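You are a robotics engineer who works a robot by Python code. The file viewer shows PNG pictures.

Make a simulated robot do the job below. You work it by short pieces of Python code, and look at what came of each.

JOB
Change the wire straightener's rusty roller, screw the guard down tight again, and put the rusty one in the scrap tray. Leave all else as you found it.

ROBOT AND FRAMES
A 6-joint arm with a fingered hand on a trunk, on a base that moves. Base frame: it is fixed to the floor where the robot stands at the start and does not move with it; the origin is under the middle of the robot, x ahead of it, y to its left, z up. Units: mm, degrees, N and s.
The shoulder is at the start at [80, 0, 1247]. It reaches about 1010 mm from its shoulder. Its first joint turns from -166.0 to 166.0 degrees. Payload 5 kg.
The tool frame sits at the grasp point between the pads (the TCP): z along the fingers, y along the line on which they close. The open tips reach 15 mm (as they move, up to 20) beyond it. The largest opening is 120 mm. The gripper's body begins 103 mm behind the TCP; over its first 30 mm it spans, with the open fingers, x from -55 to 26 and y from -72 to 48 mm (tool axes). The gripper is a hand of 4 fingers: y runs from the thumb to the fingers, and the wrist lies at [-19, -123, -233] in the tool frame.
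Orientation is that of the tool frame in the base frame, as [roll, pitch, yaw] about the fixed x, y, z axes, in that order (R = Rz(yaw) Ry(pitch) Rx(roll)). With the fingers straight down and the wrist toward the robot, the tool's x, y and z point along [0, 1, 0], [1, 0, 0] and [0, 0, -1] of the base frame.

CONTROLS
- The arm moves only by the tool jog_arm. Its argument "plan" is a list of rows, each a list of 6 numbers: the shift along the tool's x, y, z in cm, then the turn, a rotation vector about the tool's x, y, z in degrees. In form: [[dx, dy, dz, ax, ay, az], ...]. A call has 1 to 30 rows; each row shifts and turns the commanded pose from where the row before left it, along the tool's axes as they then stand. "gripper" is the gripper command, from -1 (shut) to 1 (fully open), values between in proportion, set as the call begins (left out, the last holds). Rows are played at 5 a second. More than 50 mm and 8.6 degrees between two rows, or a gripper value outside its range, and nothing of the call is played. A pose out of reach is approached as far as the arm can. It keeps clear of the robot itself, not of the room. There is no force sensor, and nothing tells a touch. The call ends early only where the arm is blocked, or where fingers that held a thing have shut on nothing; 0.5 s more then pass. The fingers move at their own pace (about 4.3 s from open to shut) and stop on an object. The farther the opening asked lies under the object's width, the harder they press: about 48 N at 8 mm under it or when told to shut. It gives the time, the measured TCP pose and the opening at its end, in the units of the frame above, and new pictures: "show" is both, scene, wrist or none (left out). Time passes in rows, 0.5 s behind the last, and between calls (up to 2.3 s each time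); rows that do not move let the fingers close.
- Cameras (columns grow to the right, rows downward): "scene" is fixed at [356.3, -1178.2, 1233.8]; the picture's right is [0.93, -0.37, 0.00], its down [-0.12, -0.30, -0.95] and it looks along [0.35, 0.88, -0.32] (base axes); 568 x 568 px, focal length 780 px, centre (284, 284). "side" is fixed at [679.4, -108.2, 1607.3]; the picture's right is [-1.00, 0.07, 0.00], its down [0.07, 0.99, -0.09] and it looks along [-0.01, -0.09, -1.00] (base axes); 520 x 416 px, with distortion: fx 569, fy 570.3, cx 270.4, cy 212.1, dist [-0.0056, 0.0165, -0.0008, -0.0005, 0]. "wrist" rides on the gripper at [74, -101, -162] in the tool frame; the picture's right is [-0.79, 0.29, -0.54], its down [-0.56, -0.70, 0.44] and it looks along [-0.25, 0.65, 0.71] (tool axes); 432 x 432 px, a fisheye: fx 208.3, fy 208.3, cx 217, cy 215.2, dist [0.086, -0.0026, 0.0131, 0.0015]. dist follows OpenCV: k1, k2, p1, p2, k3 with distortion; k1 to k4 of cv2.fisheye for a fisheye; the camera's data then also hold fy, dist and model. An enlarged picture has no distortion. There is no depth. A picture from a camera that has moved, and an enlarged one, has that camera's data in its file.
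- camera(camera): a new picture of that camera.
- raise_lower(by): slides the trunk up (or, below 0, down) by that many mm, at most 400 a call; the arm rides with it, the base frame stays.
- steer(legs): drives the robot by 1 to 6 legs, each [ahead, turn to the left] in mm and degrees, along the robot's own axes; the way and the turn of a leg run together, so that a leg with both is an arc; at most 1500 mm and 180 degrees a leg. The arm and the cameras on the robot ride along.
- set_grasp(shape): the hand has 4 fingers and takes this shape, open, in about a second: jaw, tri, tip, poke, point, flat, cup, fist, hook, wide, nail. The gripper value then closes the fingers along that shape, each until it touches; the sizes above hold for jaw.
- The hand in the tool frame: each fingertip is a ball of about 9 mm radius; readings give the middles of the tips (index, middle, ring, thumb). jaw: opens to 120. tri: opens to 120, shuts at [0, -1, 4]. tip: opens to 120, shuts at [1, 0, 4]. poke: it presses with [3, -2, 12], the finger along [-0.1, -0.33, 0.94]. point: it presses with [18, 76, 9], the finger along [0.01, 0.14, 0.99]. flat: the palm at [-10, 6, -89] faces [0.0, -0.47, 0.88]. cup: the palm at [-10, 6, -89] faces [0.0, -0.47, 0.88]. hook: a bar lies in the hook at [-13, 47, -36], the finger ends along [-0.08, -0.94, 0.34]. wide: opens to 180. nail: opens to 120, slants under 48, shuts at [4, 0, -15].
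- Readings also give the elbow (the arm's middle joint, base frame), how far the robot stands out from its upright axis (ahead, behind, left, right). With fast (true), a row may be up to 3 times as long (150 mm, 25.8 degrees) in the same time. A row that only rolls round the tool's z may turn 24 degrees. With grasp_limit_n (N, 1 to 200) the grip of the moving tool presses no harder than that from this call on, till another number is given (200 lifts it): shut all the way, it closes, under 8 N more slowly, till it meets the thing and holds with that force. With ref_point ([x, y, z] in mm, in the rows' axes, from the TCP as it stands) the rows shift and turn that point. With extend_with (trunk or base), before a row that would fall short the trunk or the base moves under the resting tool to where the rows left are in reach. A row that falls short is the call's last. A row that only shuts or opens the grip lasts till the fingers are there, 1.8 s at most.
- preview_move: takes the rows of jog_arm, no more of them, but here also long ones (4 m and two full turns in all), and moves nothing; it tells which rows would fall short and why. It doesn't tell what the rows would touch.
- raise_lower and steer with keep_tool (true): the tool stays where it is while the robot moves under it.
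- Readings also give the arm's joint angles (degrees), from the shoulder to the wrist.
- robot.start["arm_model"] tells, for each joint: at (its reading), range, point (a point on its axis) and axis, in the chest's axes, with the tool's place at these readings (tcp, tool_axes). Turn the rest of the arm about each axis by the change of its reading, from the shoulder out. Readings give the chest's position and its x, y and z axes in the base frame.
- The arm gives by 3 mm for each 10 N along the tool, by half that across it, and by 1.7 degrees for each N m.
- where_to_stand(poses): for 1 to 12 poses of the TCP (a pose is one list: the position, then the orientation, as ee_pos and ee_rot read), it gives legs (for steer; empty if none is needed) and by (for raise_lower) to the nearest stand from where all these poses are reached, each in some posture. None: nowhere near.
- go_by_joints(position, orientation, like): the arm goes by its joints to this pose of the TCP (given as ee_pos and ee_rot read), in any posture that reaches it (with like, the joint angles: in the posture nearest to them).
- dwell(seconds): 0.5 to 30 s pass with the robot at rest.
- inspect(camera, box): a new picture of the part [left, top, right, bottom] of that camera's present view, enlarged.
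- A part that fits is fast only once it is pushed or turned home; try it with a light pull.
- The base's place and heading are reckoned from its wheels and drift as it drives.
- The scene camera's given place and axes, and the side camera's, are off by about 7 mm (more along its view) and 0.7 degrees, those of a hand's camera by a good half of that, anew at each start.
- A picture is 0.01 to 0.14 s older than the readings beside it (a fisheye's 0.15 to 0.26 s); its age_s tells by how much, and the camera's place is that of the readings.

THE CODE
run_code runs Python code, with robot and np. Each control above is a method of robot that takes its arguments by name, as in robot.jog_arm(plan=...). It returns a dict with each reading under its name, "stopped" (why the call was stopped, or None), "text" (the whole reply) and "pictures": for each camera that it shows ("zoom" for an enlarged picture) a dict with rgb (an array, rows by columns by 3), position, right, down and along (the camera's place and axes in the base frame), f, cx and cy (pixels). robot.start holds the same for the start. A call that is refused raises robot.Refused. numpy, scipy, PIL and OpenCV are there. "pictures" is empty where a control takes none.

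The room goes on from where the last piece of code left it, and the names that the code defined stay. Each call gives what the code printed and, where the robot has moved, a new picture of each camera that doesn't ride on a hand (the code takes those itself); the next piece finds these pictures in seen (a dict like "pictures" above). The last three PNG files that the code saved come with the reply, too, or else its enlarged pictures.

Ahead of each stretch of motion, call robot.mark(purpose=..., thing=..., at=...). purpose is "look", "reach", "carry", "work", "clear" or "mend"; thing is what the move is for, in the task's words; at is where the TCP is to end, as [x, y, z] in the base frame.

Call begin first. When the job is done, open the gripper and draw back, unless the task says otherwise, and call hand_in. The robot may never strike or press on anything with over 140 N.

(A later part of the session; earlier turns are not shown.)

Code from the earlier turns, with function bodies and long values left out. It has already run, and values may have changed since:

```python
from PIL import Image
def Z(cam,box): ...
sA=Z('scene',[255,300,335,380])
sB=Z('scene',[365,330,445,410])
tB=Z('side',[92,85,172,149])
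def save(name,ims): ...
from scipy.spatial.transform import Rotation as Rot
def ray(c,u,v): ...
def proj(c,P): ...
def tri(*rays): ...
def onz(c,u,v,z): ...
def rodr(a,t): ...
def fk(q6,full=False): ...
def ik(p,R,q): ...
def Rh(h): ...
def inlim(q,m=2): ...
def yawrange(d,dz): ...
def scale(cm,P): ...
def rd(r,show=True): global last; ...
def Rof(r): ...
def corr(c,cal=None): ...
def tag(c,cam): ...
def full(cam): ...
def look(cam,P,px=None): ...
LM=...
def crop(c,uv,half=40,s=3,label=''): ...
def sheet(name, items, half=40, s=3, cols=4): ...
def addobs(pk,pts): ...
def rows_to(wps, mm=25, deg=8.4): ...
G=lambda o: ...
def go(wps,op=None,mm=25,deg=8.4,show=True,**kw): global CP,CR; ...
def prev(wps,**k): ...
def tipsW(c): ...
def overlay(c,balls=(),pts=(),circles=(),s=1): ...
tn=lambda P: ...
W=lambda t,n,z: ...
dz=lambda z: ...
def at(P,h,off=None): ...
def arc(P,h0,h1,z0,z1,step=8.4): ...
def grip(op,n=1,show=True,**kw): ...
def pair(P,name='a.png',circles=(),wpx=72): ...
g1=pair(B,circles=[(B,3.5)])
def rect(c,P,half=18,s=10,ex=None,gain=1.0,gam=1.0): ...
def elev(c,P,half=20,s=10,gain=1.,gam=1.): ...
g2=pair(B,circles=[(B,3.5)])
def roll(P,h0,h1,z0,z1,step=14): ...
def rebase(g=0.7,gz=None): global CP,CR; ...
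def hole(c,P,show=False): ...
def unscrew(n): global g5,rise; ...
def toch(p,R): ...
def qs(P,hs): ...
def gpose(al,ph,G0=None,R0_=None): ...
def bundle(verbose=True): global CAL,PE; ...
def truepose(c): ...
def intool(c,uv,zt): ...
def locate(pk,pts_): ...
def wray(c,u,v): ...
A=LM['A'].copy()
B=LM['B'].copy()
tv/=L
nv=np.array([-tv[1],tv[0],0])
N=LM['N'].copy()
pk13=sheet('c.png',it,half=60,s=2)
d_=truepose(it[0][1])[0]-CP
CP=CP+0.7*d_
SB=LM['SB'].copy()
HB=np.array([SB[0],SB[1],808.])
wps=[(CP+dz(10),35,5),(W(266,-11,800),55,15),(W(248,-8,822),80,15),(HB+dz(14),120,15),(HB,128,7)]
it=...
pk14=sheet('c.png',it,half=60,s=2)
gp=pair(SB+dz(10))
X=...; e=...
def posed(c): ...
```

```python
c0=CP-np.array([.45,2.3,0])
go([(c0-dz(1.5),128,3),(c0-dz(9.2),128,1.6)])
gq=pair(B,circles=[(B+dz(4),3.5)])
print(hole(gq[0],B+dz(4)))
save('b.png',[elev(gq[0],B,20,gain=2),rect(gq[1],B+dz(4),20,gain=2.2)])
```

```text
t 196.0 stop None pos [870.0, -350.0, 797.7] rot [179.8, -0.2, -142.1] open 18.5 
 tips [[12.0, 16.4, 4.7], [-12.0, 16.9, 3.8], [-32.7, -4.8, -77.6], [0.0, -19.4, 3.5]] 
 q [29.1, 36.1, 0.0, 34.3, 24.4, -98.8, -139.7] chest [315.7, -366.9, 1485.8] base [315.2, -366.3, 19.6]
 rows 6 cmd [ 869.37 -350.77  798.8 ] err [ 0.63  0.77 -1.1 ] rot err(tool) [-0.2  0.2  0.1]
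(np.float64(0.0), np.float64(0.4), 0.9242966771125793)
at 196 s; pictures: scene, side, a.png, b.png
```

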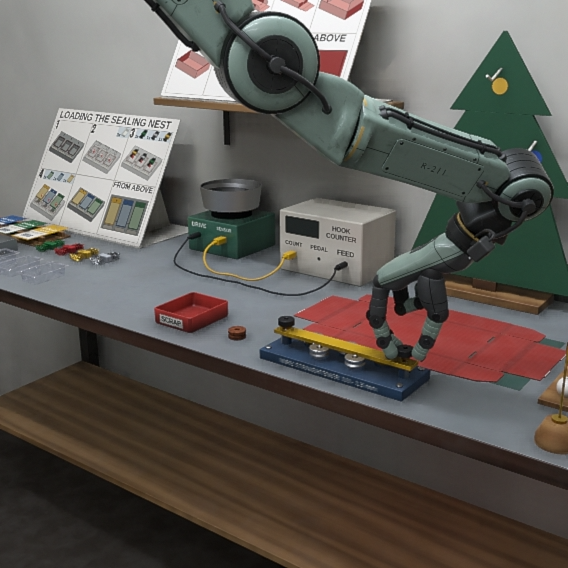

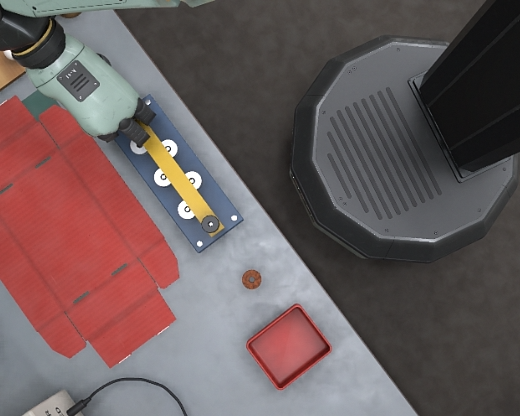

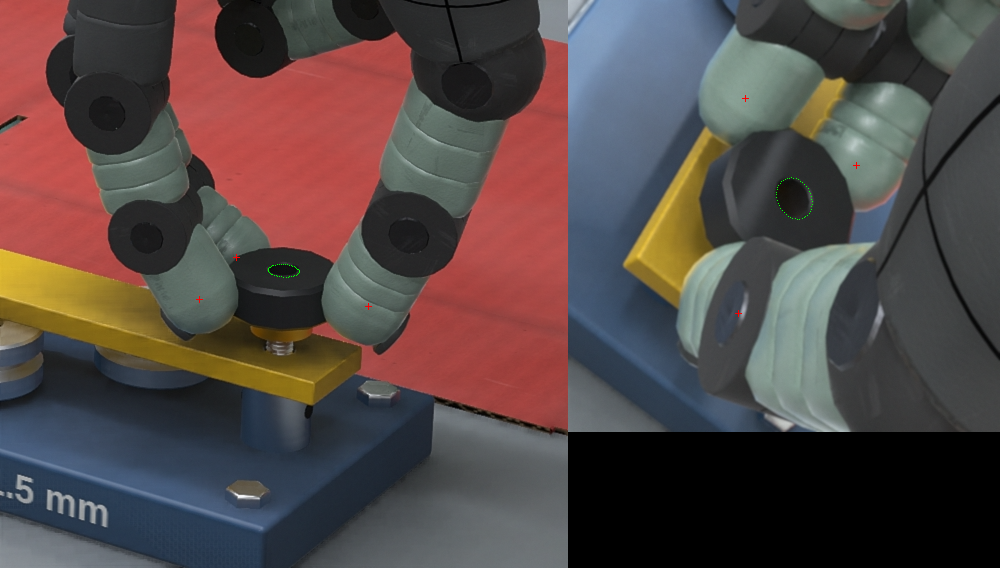

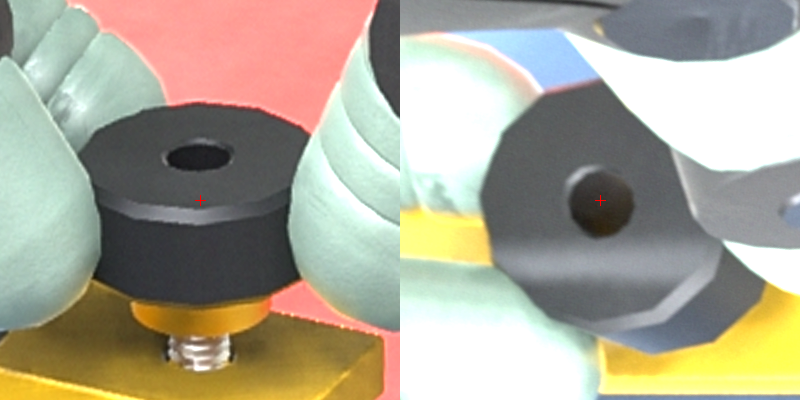

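```python
robot.mark(purpose='work',thing='right guard nut (screw on)',at=[B[0],B[1],795])
OFF=np.array([-1.6,1.0,0])
wps=arc(SB,128,112,798.8,797.9)+arc(SB,112,-123,797.9,797.1)
print(len(wps))
go(wps)
gr=pair(B,circles=[(B+dz(3.5),3.5)])
print(hole(gr[0],B+dz(4)))
save('b.png',[elev(gr[0],B,20,gain=2),rect(gr[1],B+dz(3.5),20,gain=2.2)])
```

```text
30
t 202.4 stop None pos [871.6, -348.9, 796.9] rot [179.5, -0.5, -33.2] open 18.0 
 tips [[10.6, 15.4, 4.4], [-12.0, 16.9, 3.8], [-32.7, -4.8, -77.6], [-1.1, -19.1, 2.9]] 
 q [8.1, 27.0, 0.0, 50.3, -26.8, -103.8, 134.5] chest [315.6, -367.1, 1485.9] base [315.2, -366.3, 19.6]
 rows 30 cmd [ 871.7 -348.5  797.1] err [-0.1 -0.4 -0.2] rot err(tool) [-0.5  0.5  0.2]
(np.float64(3.0), np.float64(3.2), 0.4445212781429291)
at 202 s; pictures: scene, side, a.png, b.png
```

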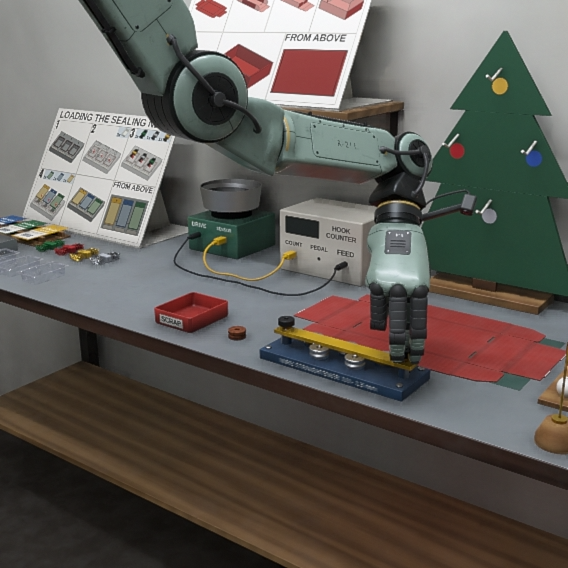

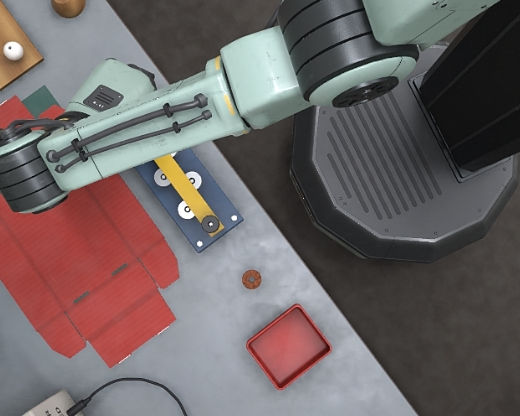

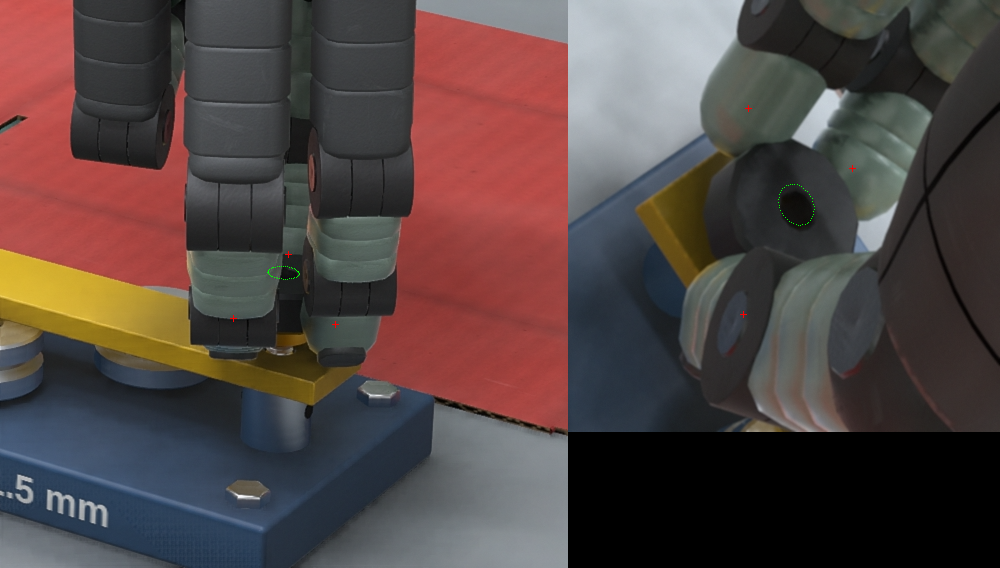

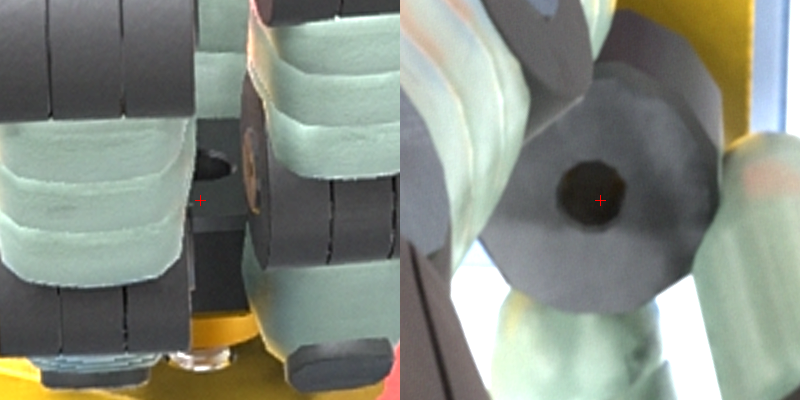

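```python
OFF=np.zeros(3);rise=3.7;hcur=-123;ZB=B[2]+1.3
for i in range(5):
    grip(40,show=False)
    go(roll(SB,hcur,130,ZB+rise-.3,ZB+rise+.3,18),show=False)
    c_=look('scene',B,95);h=hole(c_,B+dz(rise));rise+=h[1];print(i,'rise',rise,h,np.array(last['ee_pos'])-CP)
    if abs(h[1])>.3 or h[2]<.7 or rise<.95: break
    grip(0,grasp_limit_n=12,show=False)
    go(roll(SB,130,-140,ZB+rise,ZB+rise-1.0),show=False);hcur=-140;rise-=.75
gs=pair(B,circles=[(B,3.5)])
save('b.png',[elev(gs[0],B-dz(8),20,gain=2),elev(sB,B-dz(8),20,gain=2)])
```

```text
0 rise 3.3000000000000003 (np.float64(0.0), np.float64(-0.4), 0.9641258120536804) [-0.82 -0.03 -0.12]
at 208 s; pictures: scene, side, a.png, b.png
```

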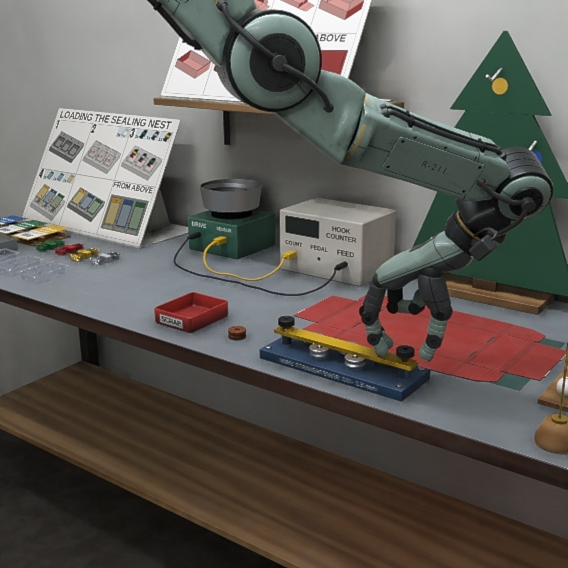

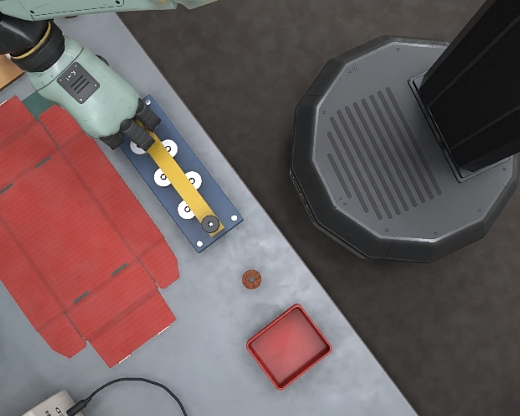

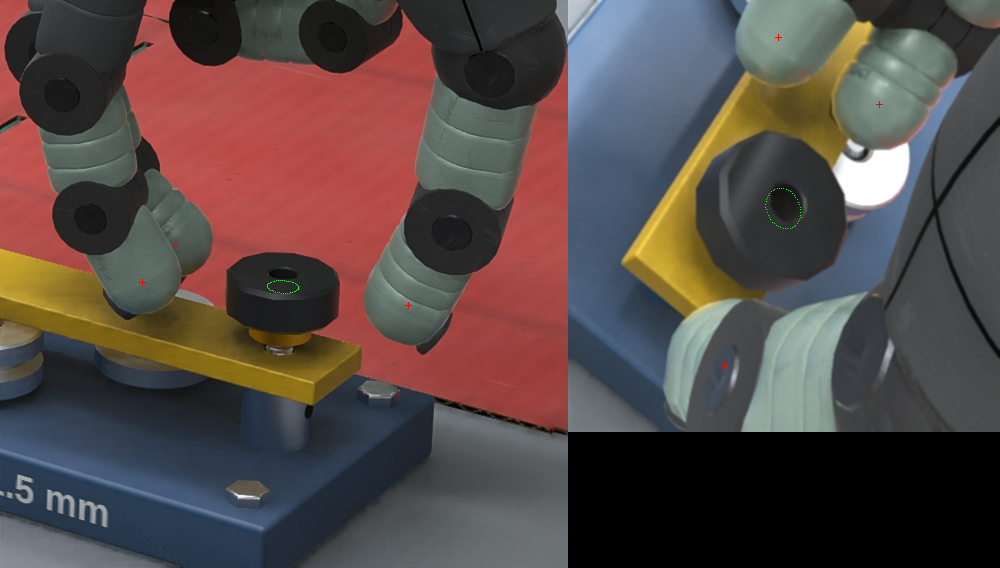

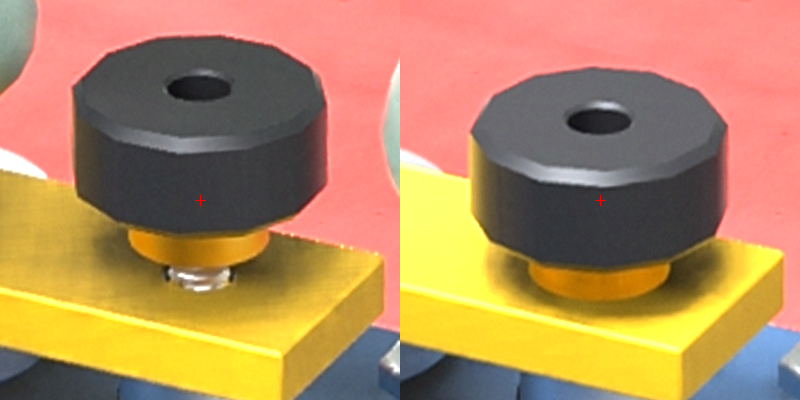

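```python
for i in range(4):
    grip(0,grasp_limit_n=12,show=False)
    go(roll(SB,130,-140,ZB+rise+.2,ZB+rise-.8),show=False);rise-=.75
    grip(40,show=False)
    go(roll(SB,-140,130,ZB+rise,ZB+rise+.3,18),show=False)
    c_=look('scene',B,95);h=hole(c_,B+dz(rise));rise+=h[1];print(i,'rise',rise,h,np.array(last['ee_pos'])-CP)
    if abs(h[1])>.3 or h[2]<.7: break
gs=pair(B,circles=[(B,3.5)])
save('b.png',[elev(gs[0],B-dz(8),20,gain=2),elev(sB,B-dz(8),20,gain=2)])
```

```text
0 rise 2.5500000000000003 (np.float64(0.0), np.float64(0.0), 0.9780756235122681) [ 0.08 -0.53  0.83]
1 rise 1.8000000000000003 (np.float64(0.0), np.float64(0.0), 0.9787302017211914) [0.98 0.57 0.88]
2 rise 1.0500000000000003 (np.float64(0.0), np.float64(0.0), 0.9831185936927795) [-1.32 -1.53  0.73]
3 rise 0.30000000000000027 (np.float64(0.1), np.float64(0.0), 0.9629783630371094) [-0.12 -0.63 -0.32]
at 260 s; pictures: scene, side, a.png, b.png
```

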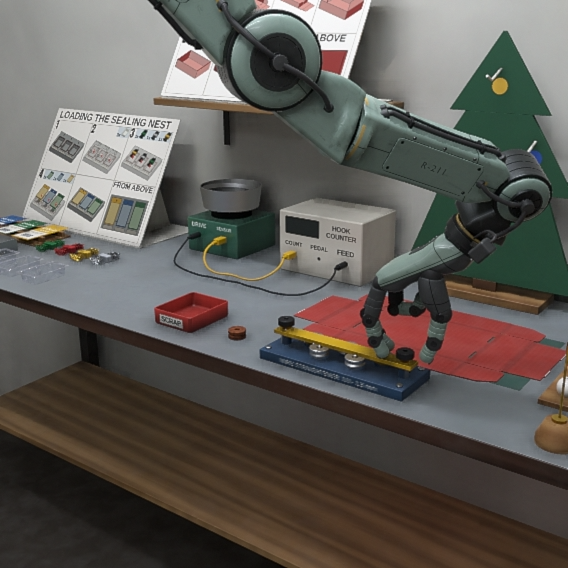

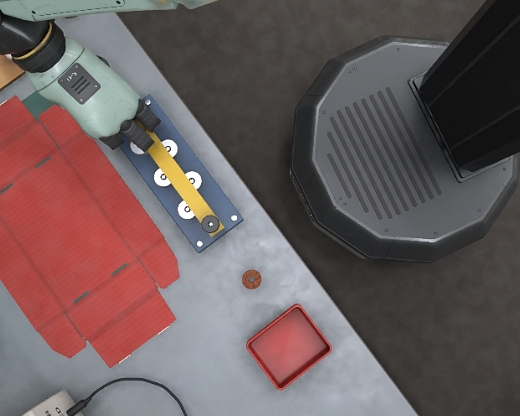

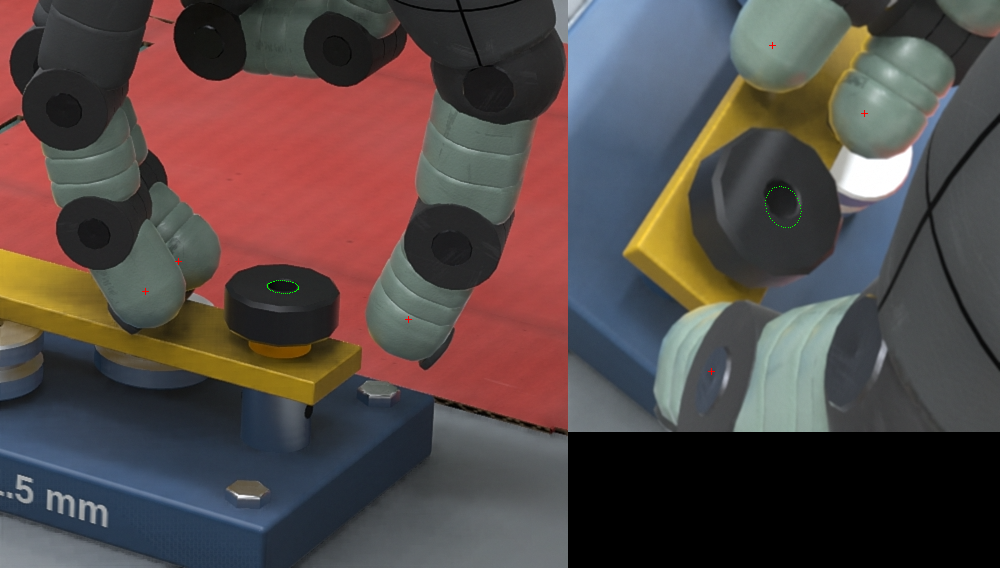

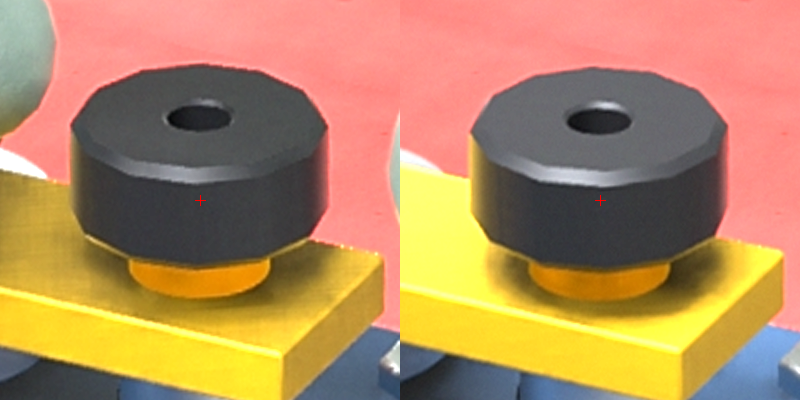

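```python
robot.mark(purpose='work',thing='right guard nut (tighten)',at=[B[0],B[1],795.6])
grip(0,grasp_limit_n=28)
e0=look('scene',B,95);w0=look('wrist',B)
go(arc(SB,130,10,ZB+.4,ZB))
e1=look('scene',B,95);w1=look('wrist',B)
go(arc(SB,10,-8,ZB,ZB,step=6))
e2=look('scene',B,95);w2=look('wrist',B)
save('a.png',[elev(c_,B-dz(5),16,gain=2.4) for c_ in (e0,e1,e2)])
save('b.png',[rect(c_,B,16,gain=2.2) for c_ in (w0,w1,w2)])
print([hole(c_,B) for c_ in (e0,e1,e2)])
```

```text
t 261.6 stop None pos [870.1, -349.5, 795.7] rot [180.0, 0.1, -140.7] open 17.4 
 tips [[12.2, 16.3, 4.2], [-12.2, 15.0, 3.9], [-32.7, -8.1, -71.4], [0.1, -18.8, 2.6]] 
 q [28.6, 36.7, 0.0, 33.1, 23.9, -98.3, -141.0] chest [315.7, -367.3, 1485.9] base [315.3, -366.3, 19.6]
t 265.0 stop None pos [869.0, -348.7, 795.3] rot [-179.9, -0.3, 99.4] open 15.8 
 tips [[11.9, 14.9, 4.6], [-13.2, 14.8, 4.3], [-33.0, -4.7, -78.2], [-0.6, -18.8, 2.9]] 
 q [27.3, -1.7, 0.0, 89.8, 13.1, -53.4, -21.6] chest [315.5, -367.2, 1485.9] base [315.3, -366.3, 19.6]
 rows 15 cmd [ 869.82 -348.47  795.72] err [-0.82 -0.23 -0.42] rot err(tool) [0.1 0.3 0.6]
t 266.1 stop None pos [869.1, -348.6, 795.6] rot [179.9, -0.4, 81.4] open 15.7 
 tips [[11.4, 15.8, 3.7], [-10.9, 16.3, 4.4], [-33.0, -4.7, -78.2], [-0.6, -18.8, 2.9]] 
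 q [21.2, -3.3, 0.0, 91.4, -5.1, -51.3, 9.1] chest [315.3, -367.6, 1485.9] base [315.2, -366.3, 19.6]
 rows 3 cmd [ 869.82 -348.47  795.72] err [-0.72 -0.13 -0.12] rot err(tool) [-0.1  0.4  0.6]
[(np.float64(0.1), np.float64(0.4), 0.9210398197174072), (np.float64(0.0), np.float64(0.0), 0.9428041577339172), (np.float64(0.0), np.float64(0.0), 0.9207961559295654)]
at 266 s; pictures: scene, side, a.png, b.png
```

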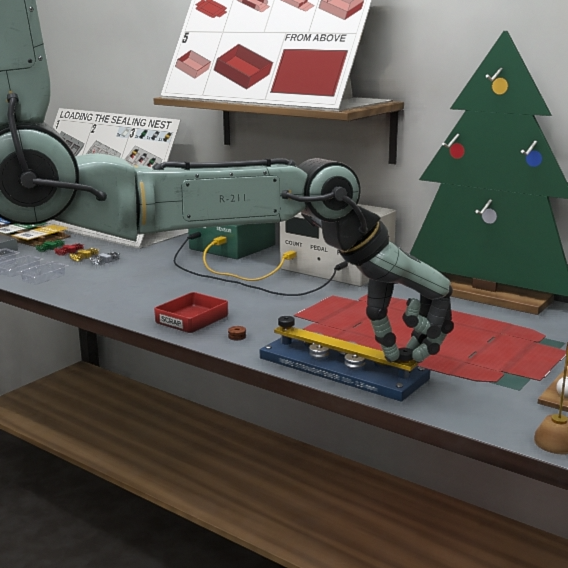

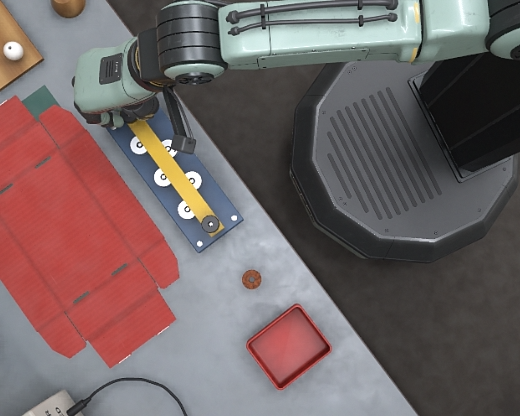

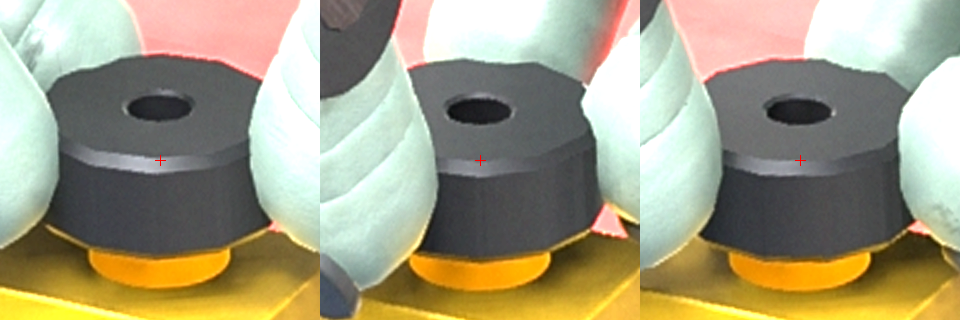

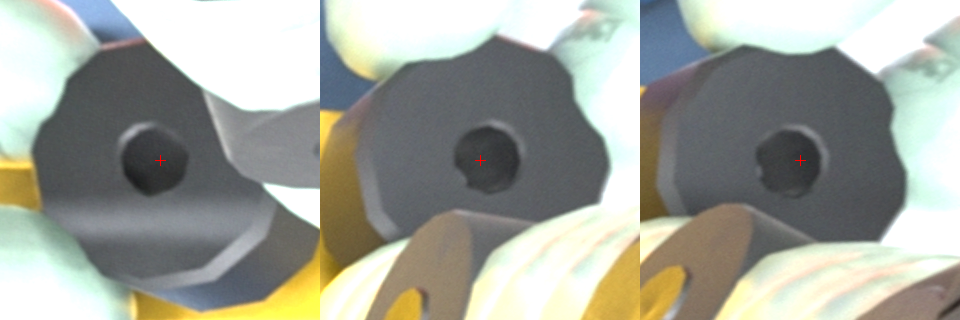

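```python
go(arc(SB,-8,-38,ZB,ZB,step=6))
e3=look('scene',B,95);w3=look('wrist',B)
go(arc(SB,-38,-53,ZB,ZB,step=5))
e4=look('scene',B,95);w4=look('wrist',B)
save('a.png',[elev(c_,B-dz(5),16,gain=2.4) for c_ in (e2,e3,e4)])
save('b.png',[rect(c_,B,16,gain=2.2) for c_ in (w2,w3,w4)])
print([hole(c_,B) for c_ in (e2,e3,e4)])
```

```text
t 267.5 stop None pos [869.2, -348.5, 794.8] rot [179.8, 0.1, 51.3] open 16.3 
 tips [[12.1, 15.2, 4.0], [-13.3, 14.6, 4.0], [-33.0, -4.7, -78.2], [-2.0, -18.9, 3.1]] 
 q [11.2, -0.4, 0.0, 88.3, -29.5, -63.7, 54.6] chest [315.8, -366.9, 1485.9] base [315.3, -366.3, 19.6]
 rows 5 cmd [ 869.82 -348.47  795.72] err [-0.62 -0.03 -0.92] rot err(tool) [-0.2 -0.1  0.7]
t 268.4 stop None pos [869.3, -348.6, 794.9] rot [-179.9, -0.1, 36.8] open 15.8 
 tips [[12.1, 15.2, 4.0], [-11.9, 14.9, 4.1], [-33.0, -4.7, -78.2], [-2.0, -18.0, 2.7]] 
 q [8.2, 2.9, 0.0, 84.6, -34.6, -72.8, 70.9] chest [315.8, -366.8, 1485.9] base [315.3, -366.3, 19.6]
 rows 3 cmd [ 869.82 -348.47  795.72] err [-0.52 -0.13 -0.82] rot err(tool) [0.1 0.1 0.2]
[(np.float64(0.0), np.float64(0.0), 0.9207961559295654), (np.float64(0.0), np.float64(0.1), 0.8487149477005005), (np.float64(-0.1), np.float64(0.1), 0.7956708073616028)]
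at 268 s; pictures: scene, side, a.png, b.png
```

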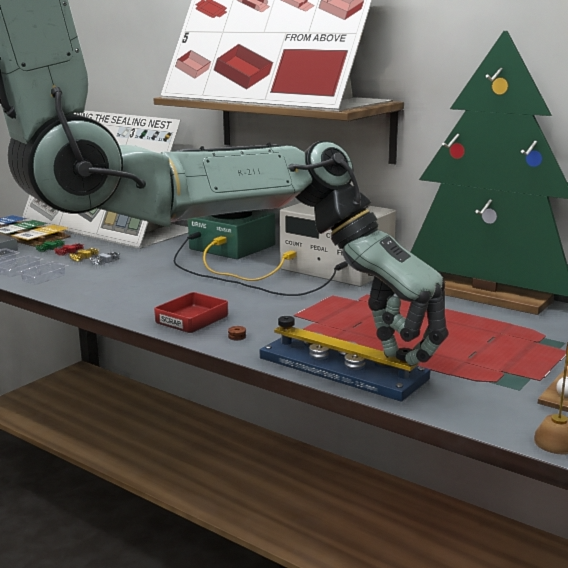

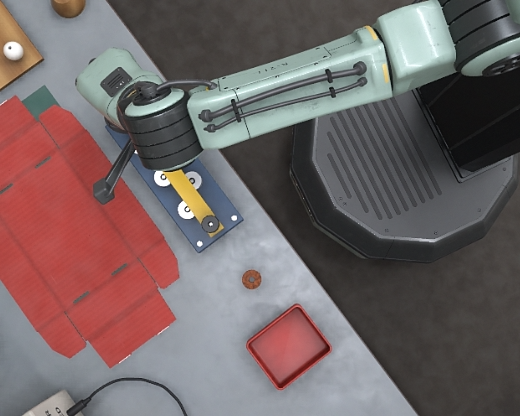

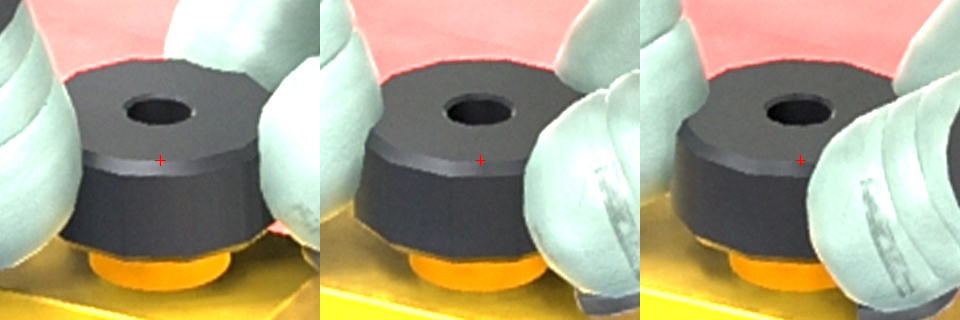

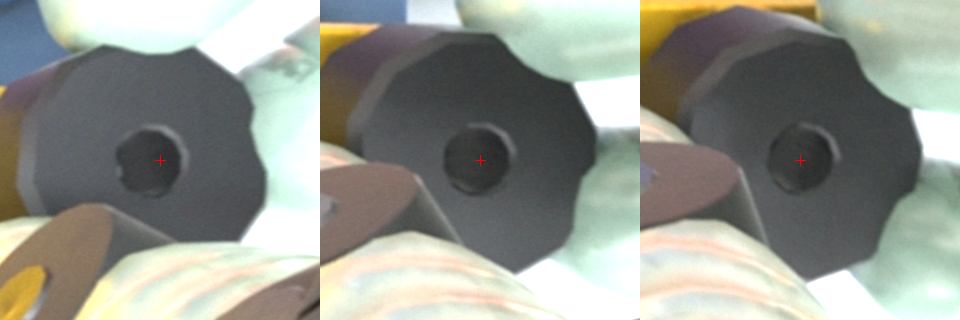

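```python
from scipy.ndimage import map_coordinates,gaussian_filter
def samp(c,P,ch=None,sig=0.7):
    im=c['rgb'].astype(float);im=im.mean(2) if ch is None else im@np.array(ch,float)
    uv=proj(corr(c),P.reshape(-1,3))-.5
    return map_coordinates(gaussian_filter(im,sig),[uv[:,1],uv[:,0]],order=3).reshape(P.shape[:-1])
def edgez(c,P,r,z0,angs,ch=None,sgn=1,rng=.9):
    d=corr(c)['position']-P;a0=np.arctan2(d[1],d[0]);a=a0+np.radians(angs);zs=np.arange(-rng,rng,.02)
    Q=P+np.stack([np.outer(np.ones_like(zs),r*np.cos(a)),np.outer(np.ones_like(zs),r*np.sin(a)),np.outer(z0+zs,np.ones_like(a))],-1)
    g=sgn*np.gradient(samp(c,Q,ch).mean(1));g=np.clip(g-.5*g.max(),0,None);return float((g*zs).sum()/g.sum())
def heights(c,P): return np.round([edgez(c,P,7,-15,np.arange(-35,5,2.),ch=[1,-1,0],sgn=1),edgez(c,P,3.5,0,np.arange(-40,41,4.),sgn=-1,rng=.7)],3)
for n_,c_ in (('orig',sB),('g1',g1[0]),('g2',g2[0]),('gs',gs[0]),('e0',e0),('e1',e1),('e2',e2),('e3',e3),('e4',e4)): print(n_,heights(c_,B).tolist())
def polar(c,P,r0=9,r1=15,s=25):
    a=np.radians(np.arange(0,360,1/3));r=np.arange(r1,r0,-1/s)
    Q=P+r[:,None,None]*(np.cos(a)[None,:,None]*tv+np.sin(a)[None,:,None]*nv)
    im=np.clip(samp(c,Q)*2.3,0,255).astype(np.uint8);im=np.dstack([im]*3);im[:12,::90]=(255,0,0);im[-12:,::90]=(255,0,0);return im
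Image.fromarray(np.vstack([polar(c_,B-dz(.5)) for c_ in (sB,e1,e2,e3,e4)])).save('a.png')
save('b.png',[elev(c_,B-dz(8),14,13,gain=2.4) for c_ in (sB,e3,e4)])
```

```text
orig [0.166, 0.094]
g1 [0.363, 0.387]
g2 [0.691, 0.641]
gs [0.399, 0.421]
e0 [0.383, 0.425]
e1 [0.14, 0.105]
e2 [0.116, 0.069]
e3 [0.088, 0.019]
e4 [0.089, -0.007]
at 268 s; pictures: a.png, b.png
```

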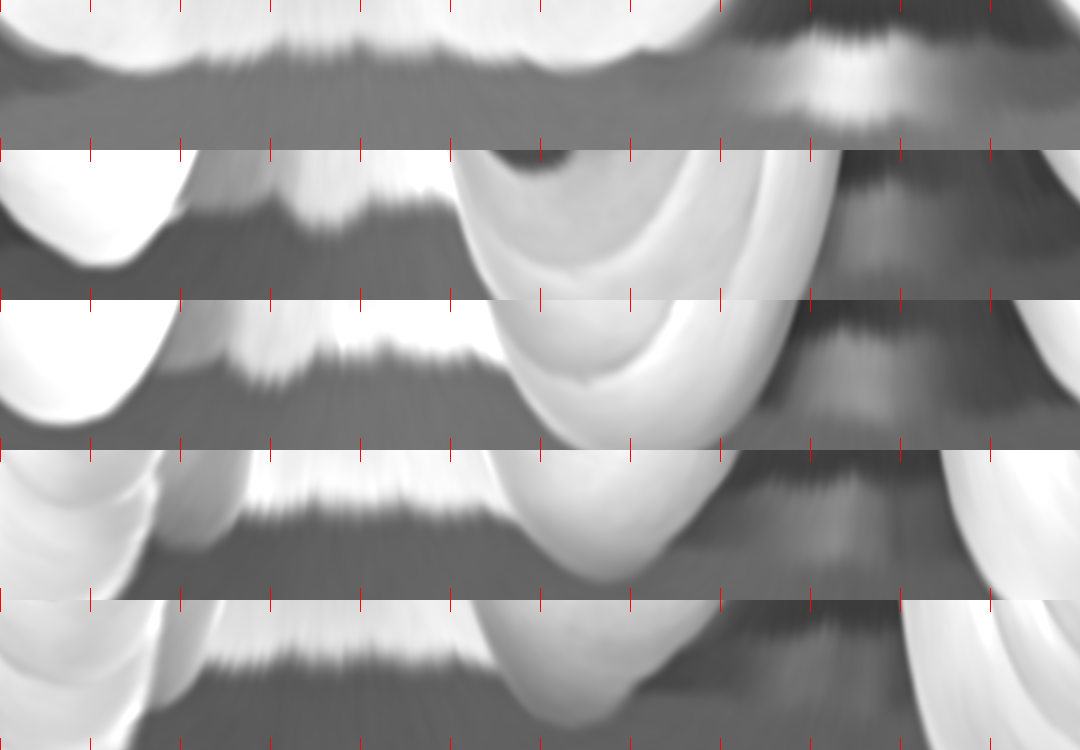

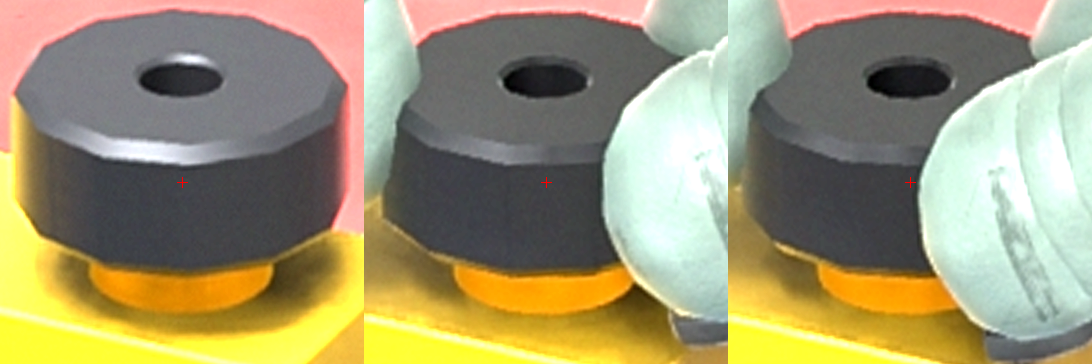

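```python
go(arc(SB,-53,-73,ZB,ZB,step=5))
e5=look('scene',B,95);w5=look('wrist',B)
print(heights(e5,B).tolist())
Image.fromarray(np.vstack([polar(c_,B-dz(.5)) for c_ in (e3,e4,e5)])).save('a.png')
save('b.png',[rect(c_,B,16,gain=2.2) for c_ in (w3,w4,w5)])
save('c.png',[elev(c_,B-dz(8),14,13,gain=2.4) for c_ in (e4,e5)])
```

```text
t 269.6 stop None pos [869.6, -348.6, 794.8] rot [179.8, 0.0, 17.0] open 15.9 
 tips [[12.1, 15.2, 4.0], [-11.9, 14.9, 4.1], [-33.0, -4.7, -78.2], [-3.8, -18.5, 3.5]] 
 q [5.7, 8.8, 0.0, 77.3, -37.3, -84.8, 90.1] chest [316.0, -366.8, 1485.9] base [315.3, -366.3, 19.6]
 rows 4 cmd [ 869.82 -348.47  795.72] err [-0.22 -0.13 -0.92] rot err(tool) [-0.2 -0.   0. ]
[0.02, 0.183]
at 270 s; pictures: scene, side, a.png, b.png, c.png
```

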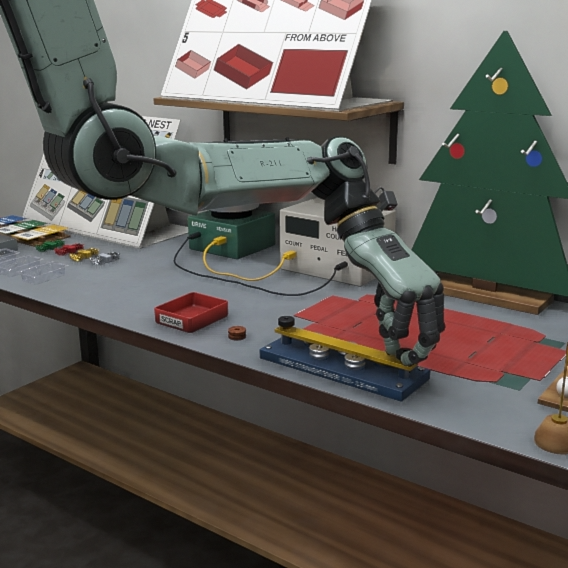

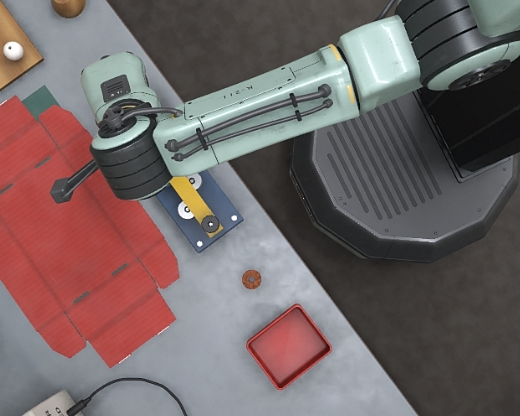

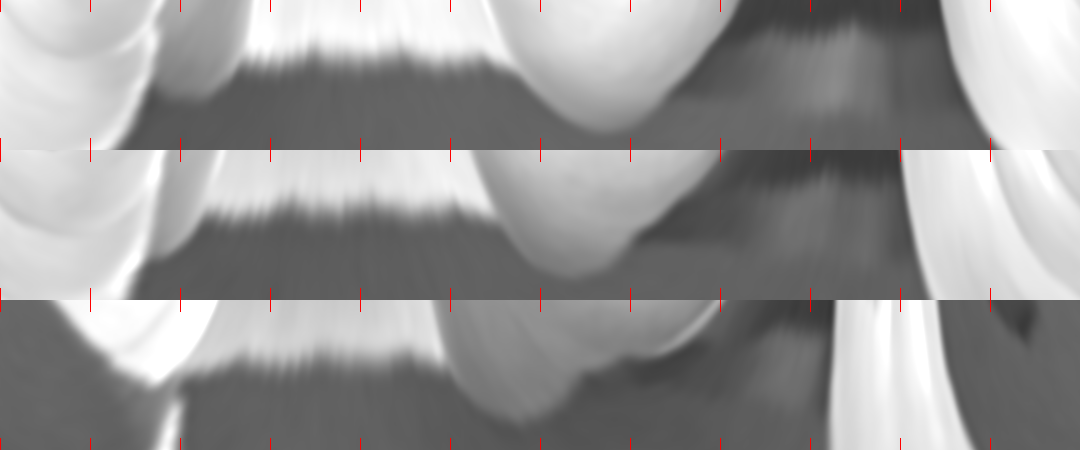

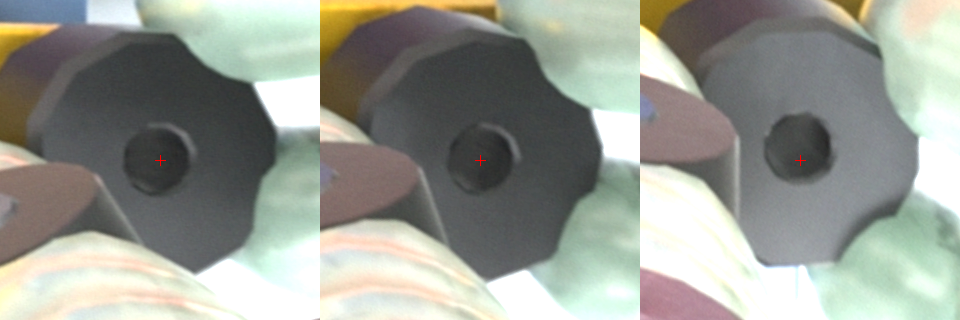

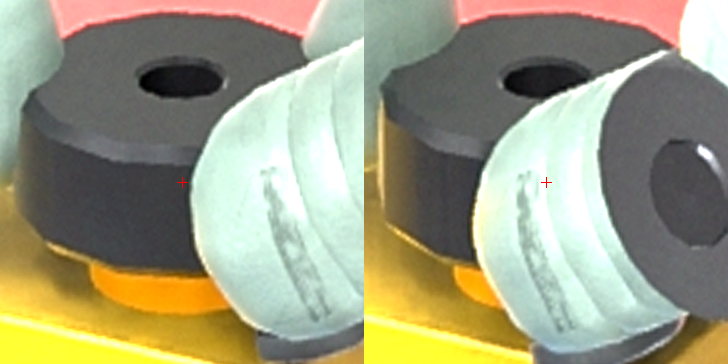

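```python
go(arc(SB,-73,-98,ZB,ZB,step=5))
e6=look('scene',B,95);w6=look('wrist',B)
Image.fromarray(np.vstack([polar(c_,B-dz(.5)) for c_ in (e4,e5,e6)])).save('a.png')
save('b.png',[rect(c_,B,16,gain=2.2) for c_ in (w4,w5,w6)])
save('c.png',[w0['rgb'],w5['rgb'],w6['rgb']])
```

```text
t 271.0 stop None pos [869.5, -348.9, 794.9] rot [179.9, -0.1, -8.2] open 15.4 
 tips [[12.1, 15.2, 4.0], [-11.6, 14.9, 5.9], [-33.0, -4.7, -78.2], [-3.8, -18.5, 3.5]] 
 q [5.8, 17.5, 0.0, 65.2, -34.4, -97.0, 112.0] chest [315.7, -366.8, 1485.9] base [315.2, -366.3, 19.6]
 rows 5 cmd [ 869.82 -348.47  795.72] err [-0.32 -0.43 -0.82] rot err(tool) [-0.1  0.1  0.2]
at 271 s; pictures: scene, side, a.png, b.png, c.png
```

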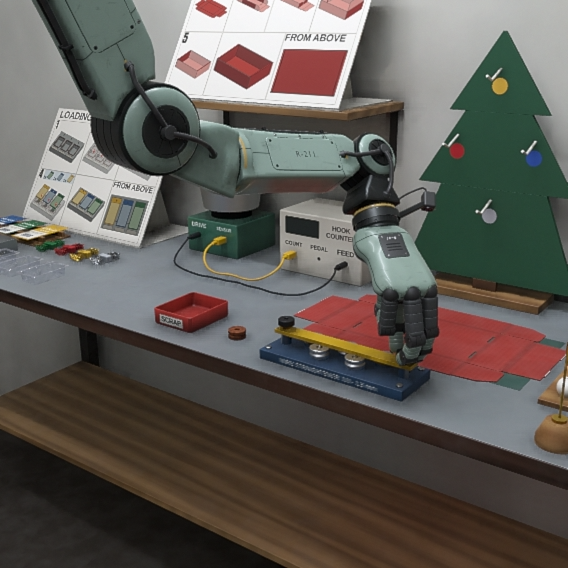

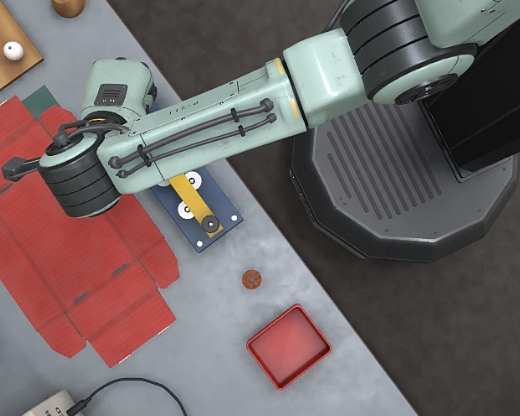

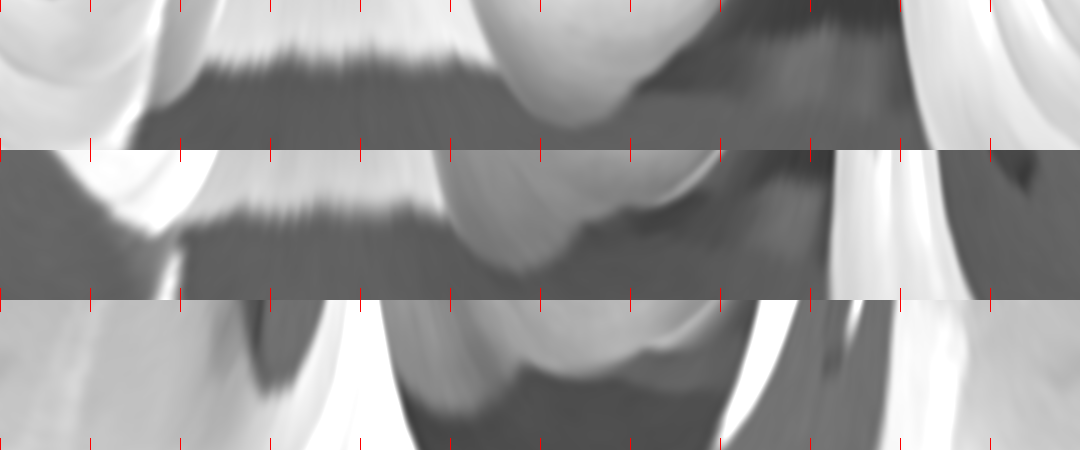

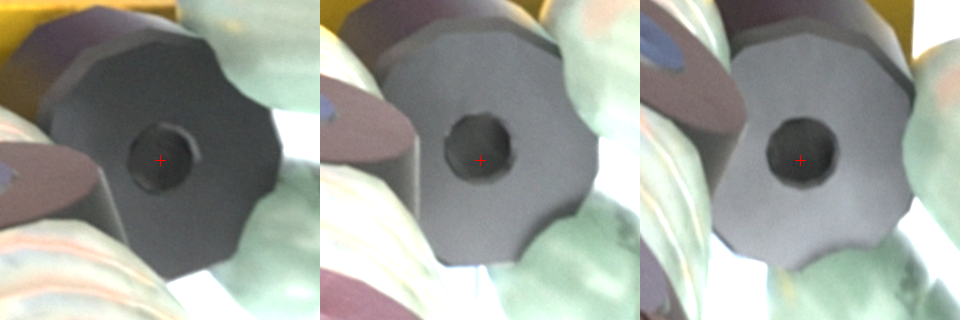

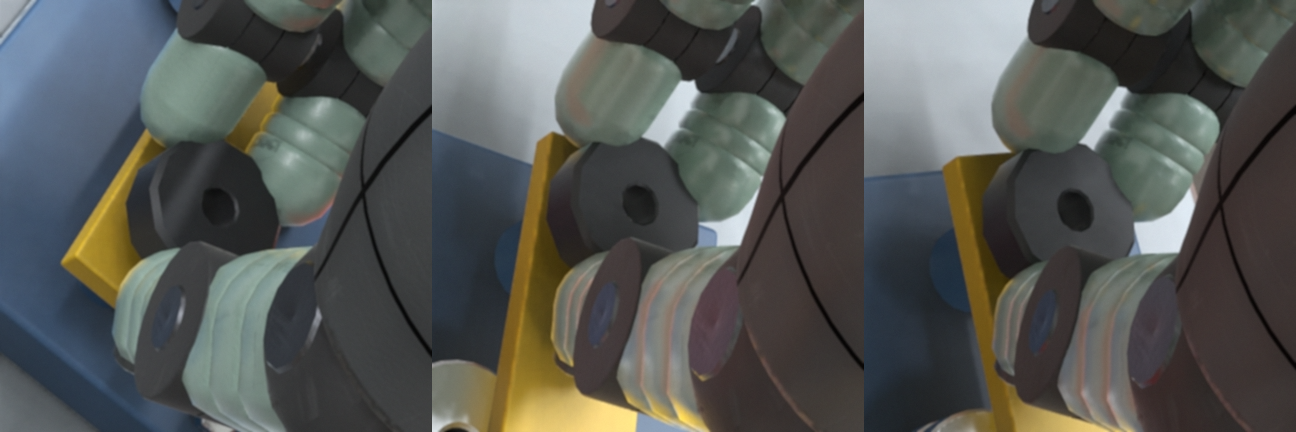

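```python
robot.mark(purpose='reach',thing='left guard nut',at=list(A+dz(2.7)))
grip(40)
w7=look('wrist',B)
ZA=A[2]+1.0
wps=[(CP+dz(12),-88,8),(W(195,0,826),-70,15),(W(100,0,826),30,25),(W(0,0,820),130,25),(A+dz(8),165,10),(np.r_[A[:2],ZA+1.6],175,4)]
prev(wps,mm=100,deg=30)
go(wps)
e7=look('scene',B,95);t7=look('side',B);a0=look('scene',A,95)
print(heights(e7,B).tolist(),heights(sB,B).tolist(),hole(e7,B),hole(a0,A),hole(sA,A))
save('b.png',[rect(c_,B,16,gain=2) for c_ in (tB,w7,t7)])
save('c.png',[elev(c_,B-dz(10),20,12,gain=2) for c_ in (sB,e7)])
ga=pair(A,circles=[(A+dz(1.5),3.5)])
```

```text
t 272.7 stop None pos [869.5, -347.5, 795.3] rot [-179.9, 0.2, -8.6] open 41.1 
 tips [[11.9, 29.3, 5.4], [-11.1, 28.4, 3.8], [-32.8, -7.3, -65.6], [-1.4, -29.9, 2.6]] 
 q [5.9, 17.7, 0.0, 65.1, -34.1, -97.3, 112.2] chest [315.5, -367.2, 1485.9] base [315.3, -366.3, 19.6]
every row is in reach
fingertips at the last pose, as now bent (base frame): [[738.0, -186.0, 793.0], [740.0, -164.0, 794.0], [779.0, -145.0, 864.0], [798.0, -179.0, 795.0]]
t 279.0 stop None pos [767.6, -177.5, 817.0] rot [179.8, -0.1, -133.5] open 41.0 
 tips [[11.9, 29.3, 5.4], [-11.1, 28.4, 3.8], [-32.8, -7.3, -65.6], [-1.4, -29.9, 2.6]] 
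 q [8.8, 16.5, 0.0, 70.2, 31.1, -108.0, -121.7] chest [316.0, -367.1, 1485.9] base [315.3, -366.3, 19.6]
t 280.6 stop None pos [768.0, -177.7, 797.5] rot [179.6, 0.2, -95.5] open 41.0 
 tips [[11.9, 29.3, 5.4], [-11.1, 28.4, 3.8], [-32.8, -7.3, -65.6], [-1.4, -29.9, 2.6]] 
 q [0.9, 24.6, 0.0, 54.4, 15.8, -113.0, -154.2] chest [315.7, -366.8, 1485.9] base [315.3, -366.3, 19.6]
 rows 36 cmd [ 766.86 -177.45  797.23] err [ 1.14 -0.25  0.27] rot err(tool) [-0.4 -0.2  0.5]
[0.143, 0.074] [0.166, 0.094] (np.float64(0.0), np.float64(0.0), 0.9902187585830688) (np.float64(0.1), np.float64(1.0), 0.8768554925918579) (np.float64(0.0), np.float64(-0.5), 0.960612952709198)
at 281 s; pictures: scene, side, b.png, c.png, a.png
```

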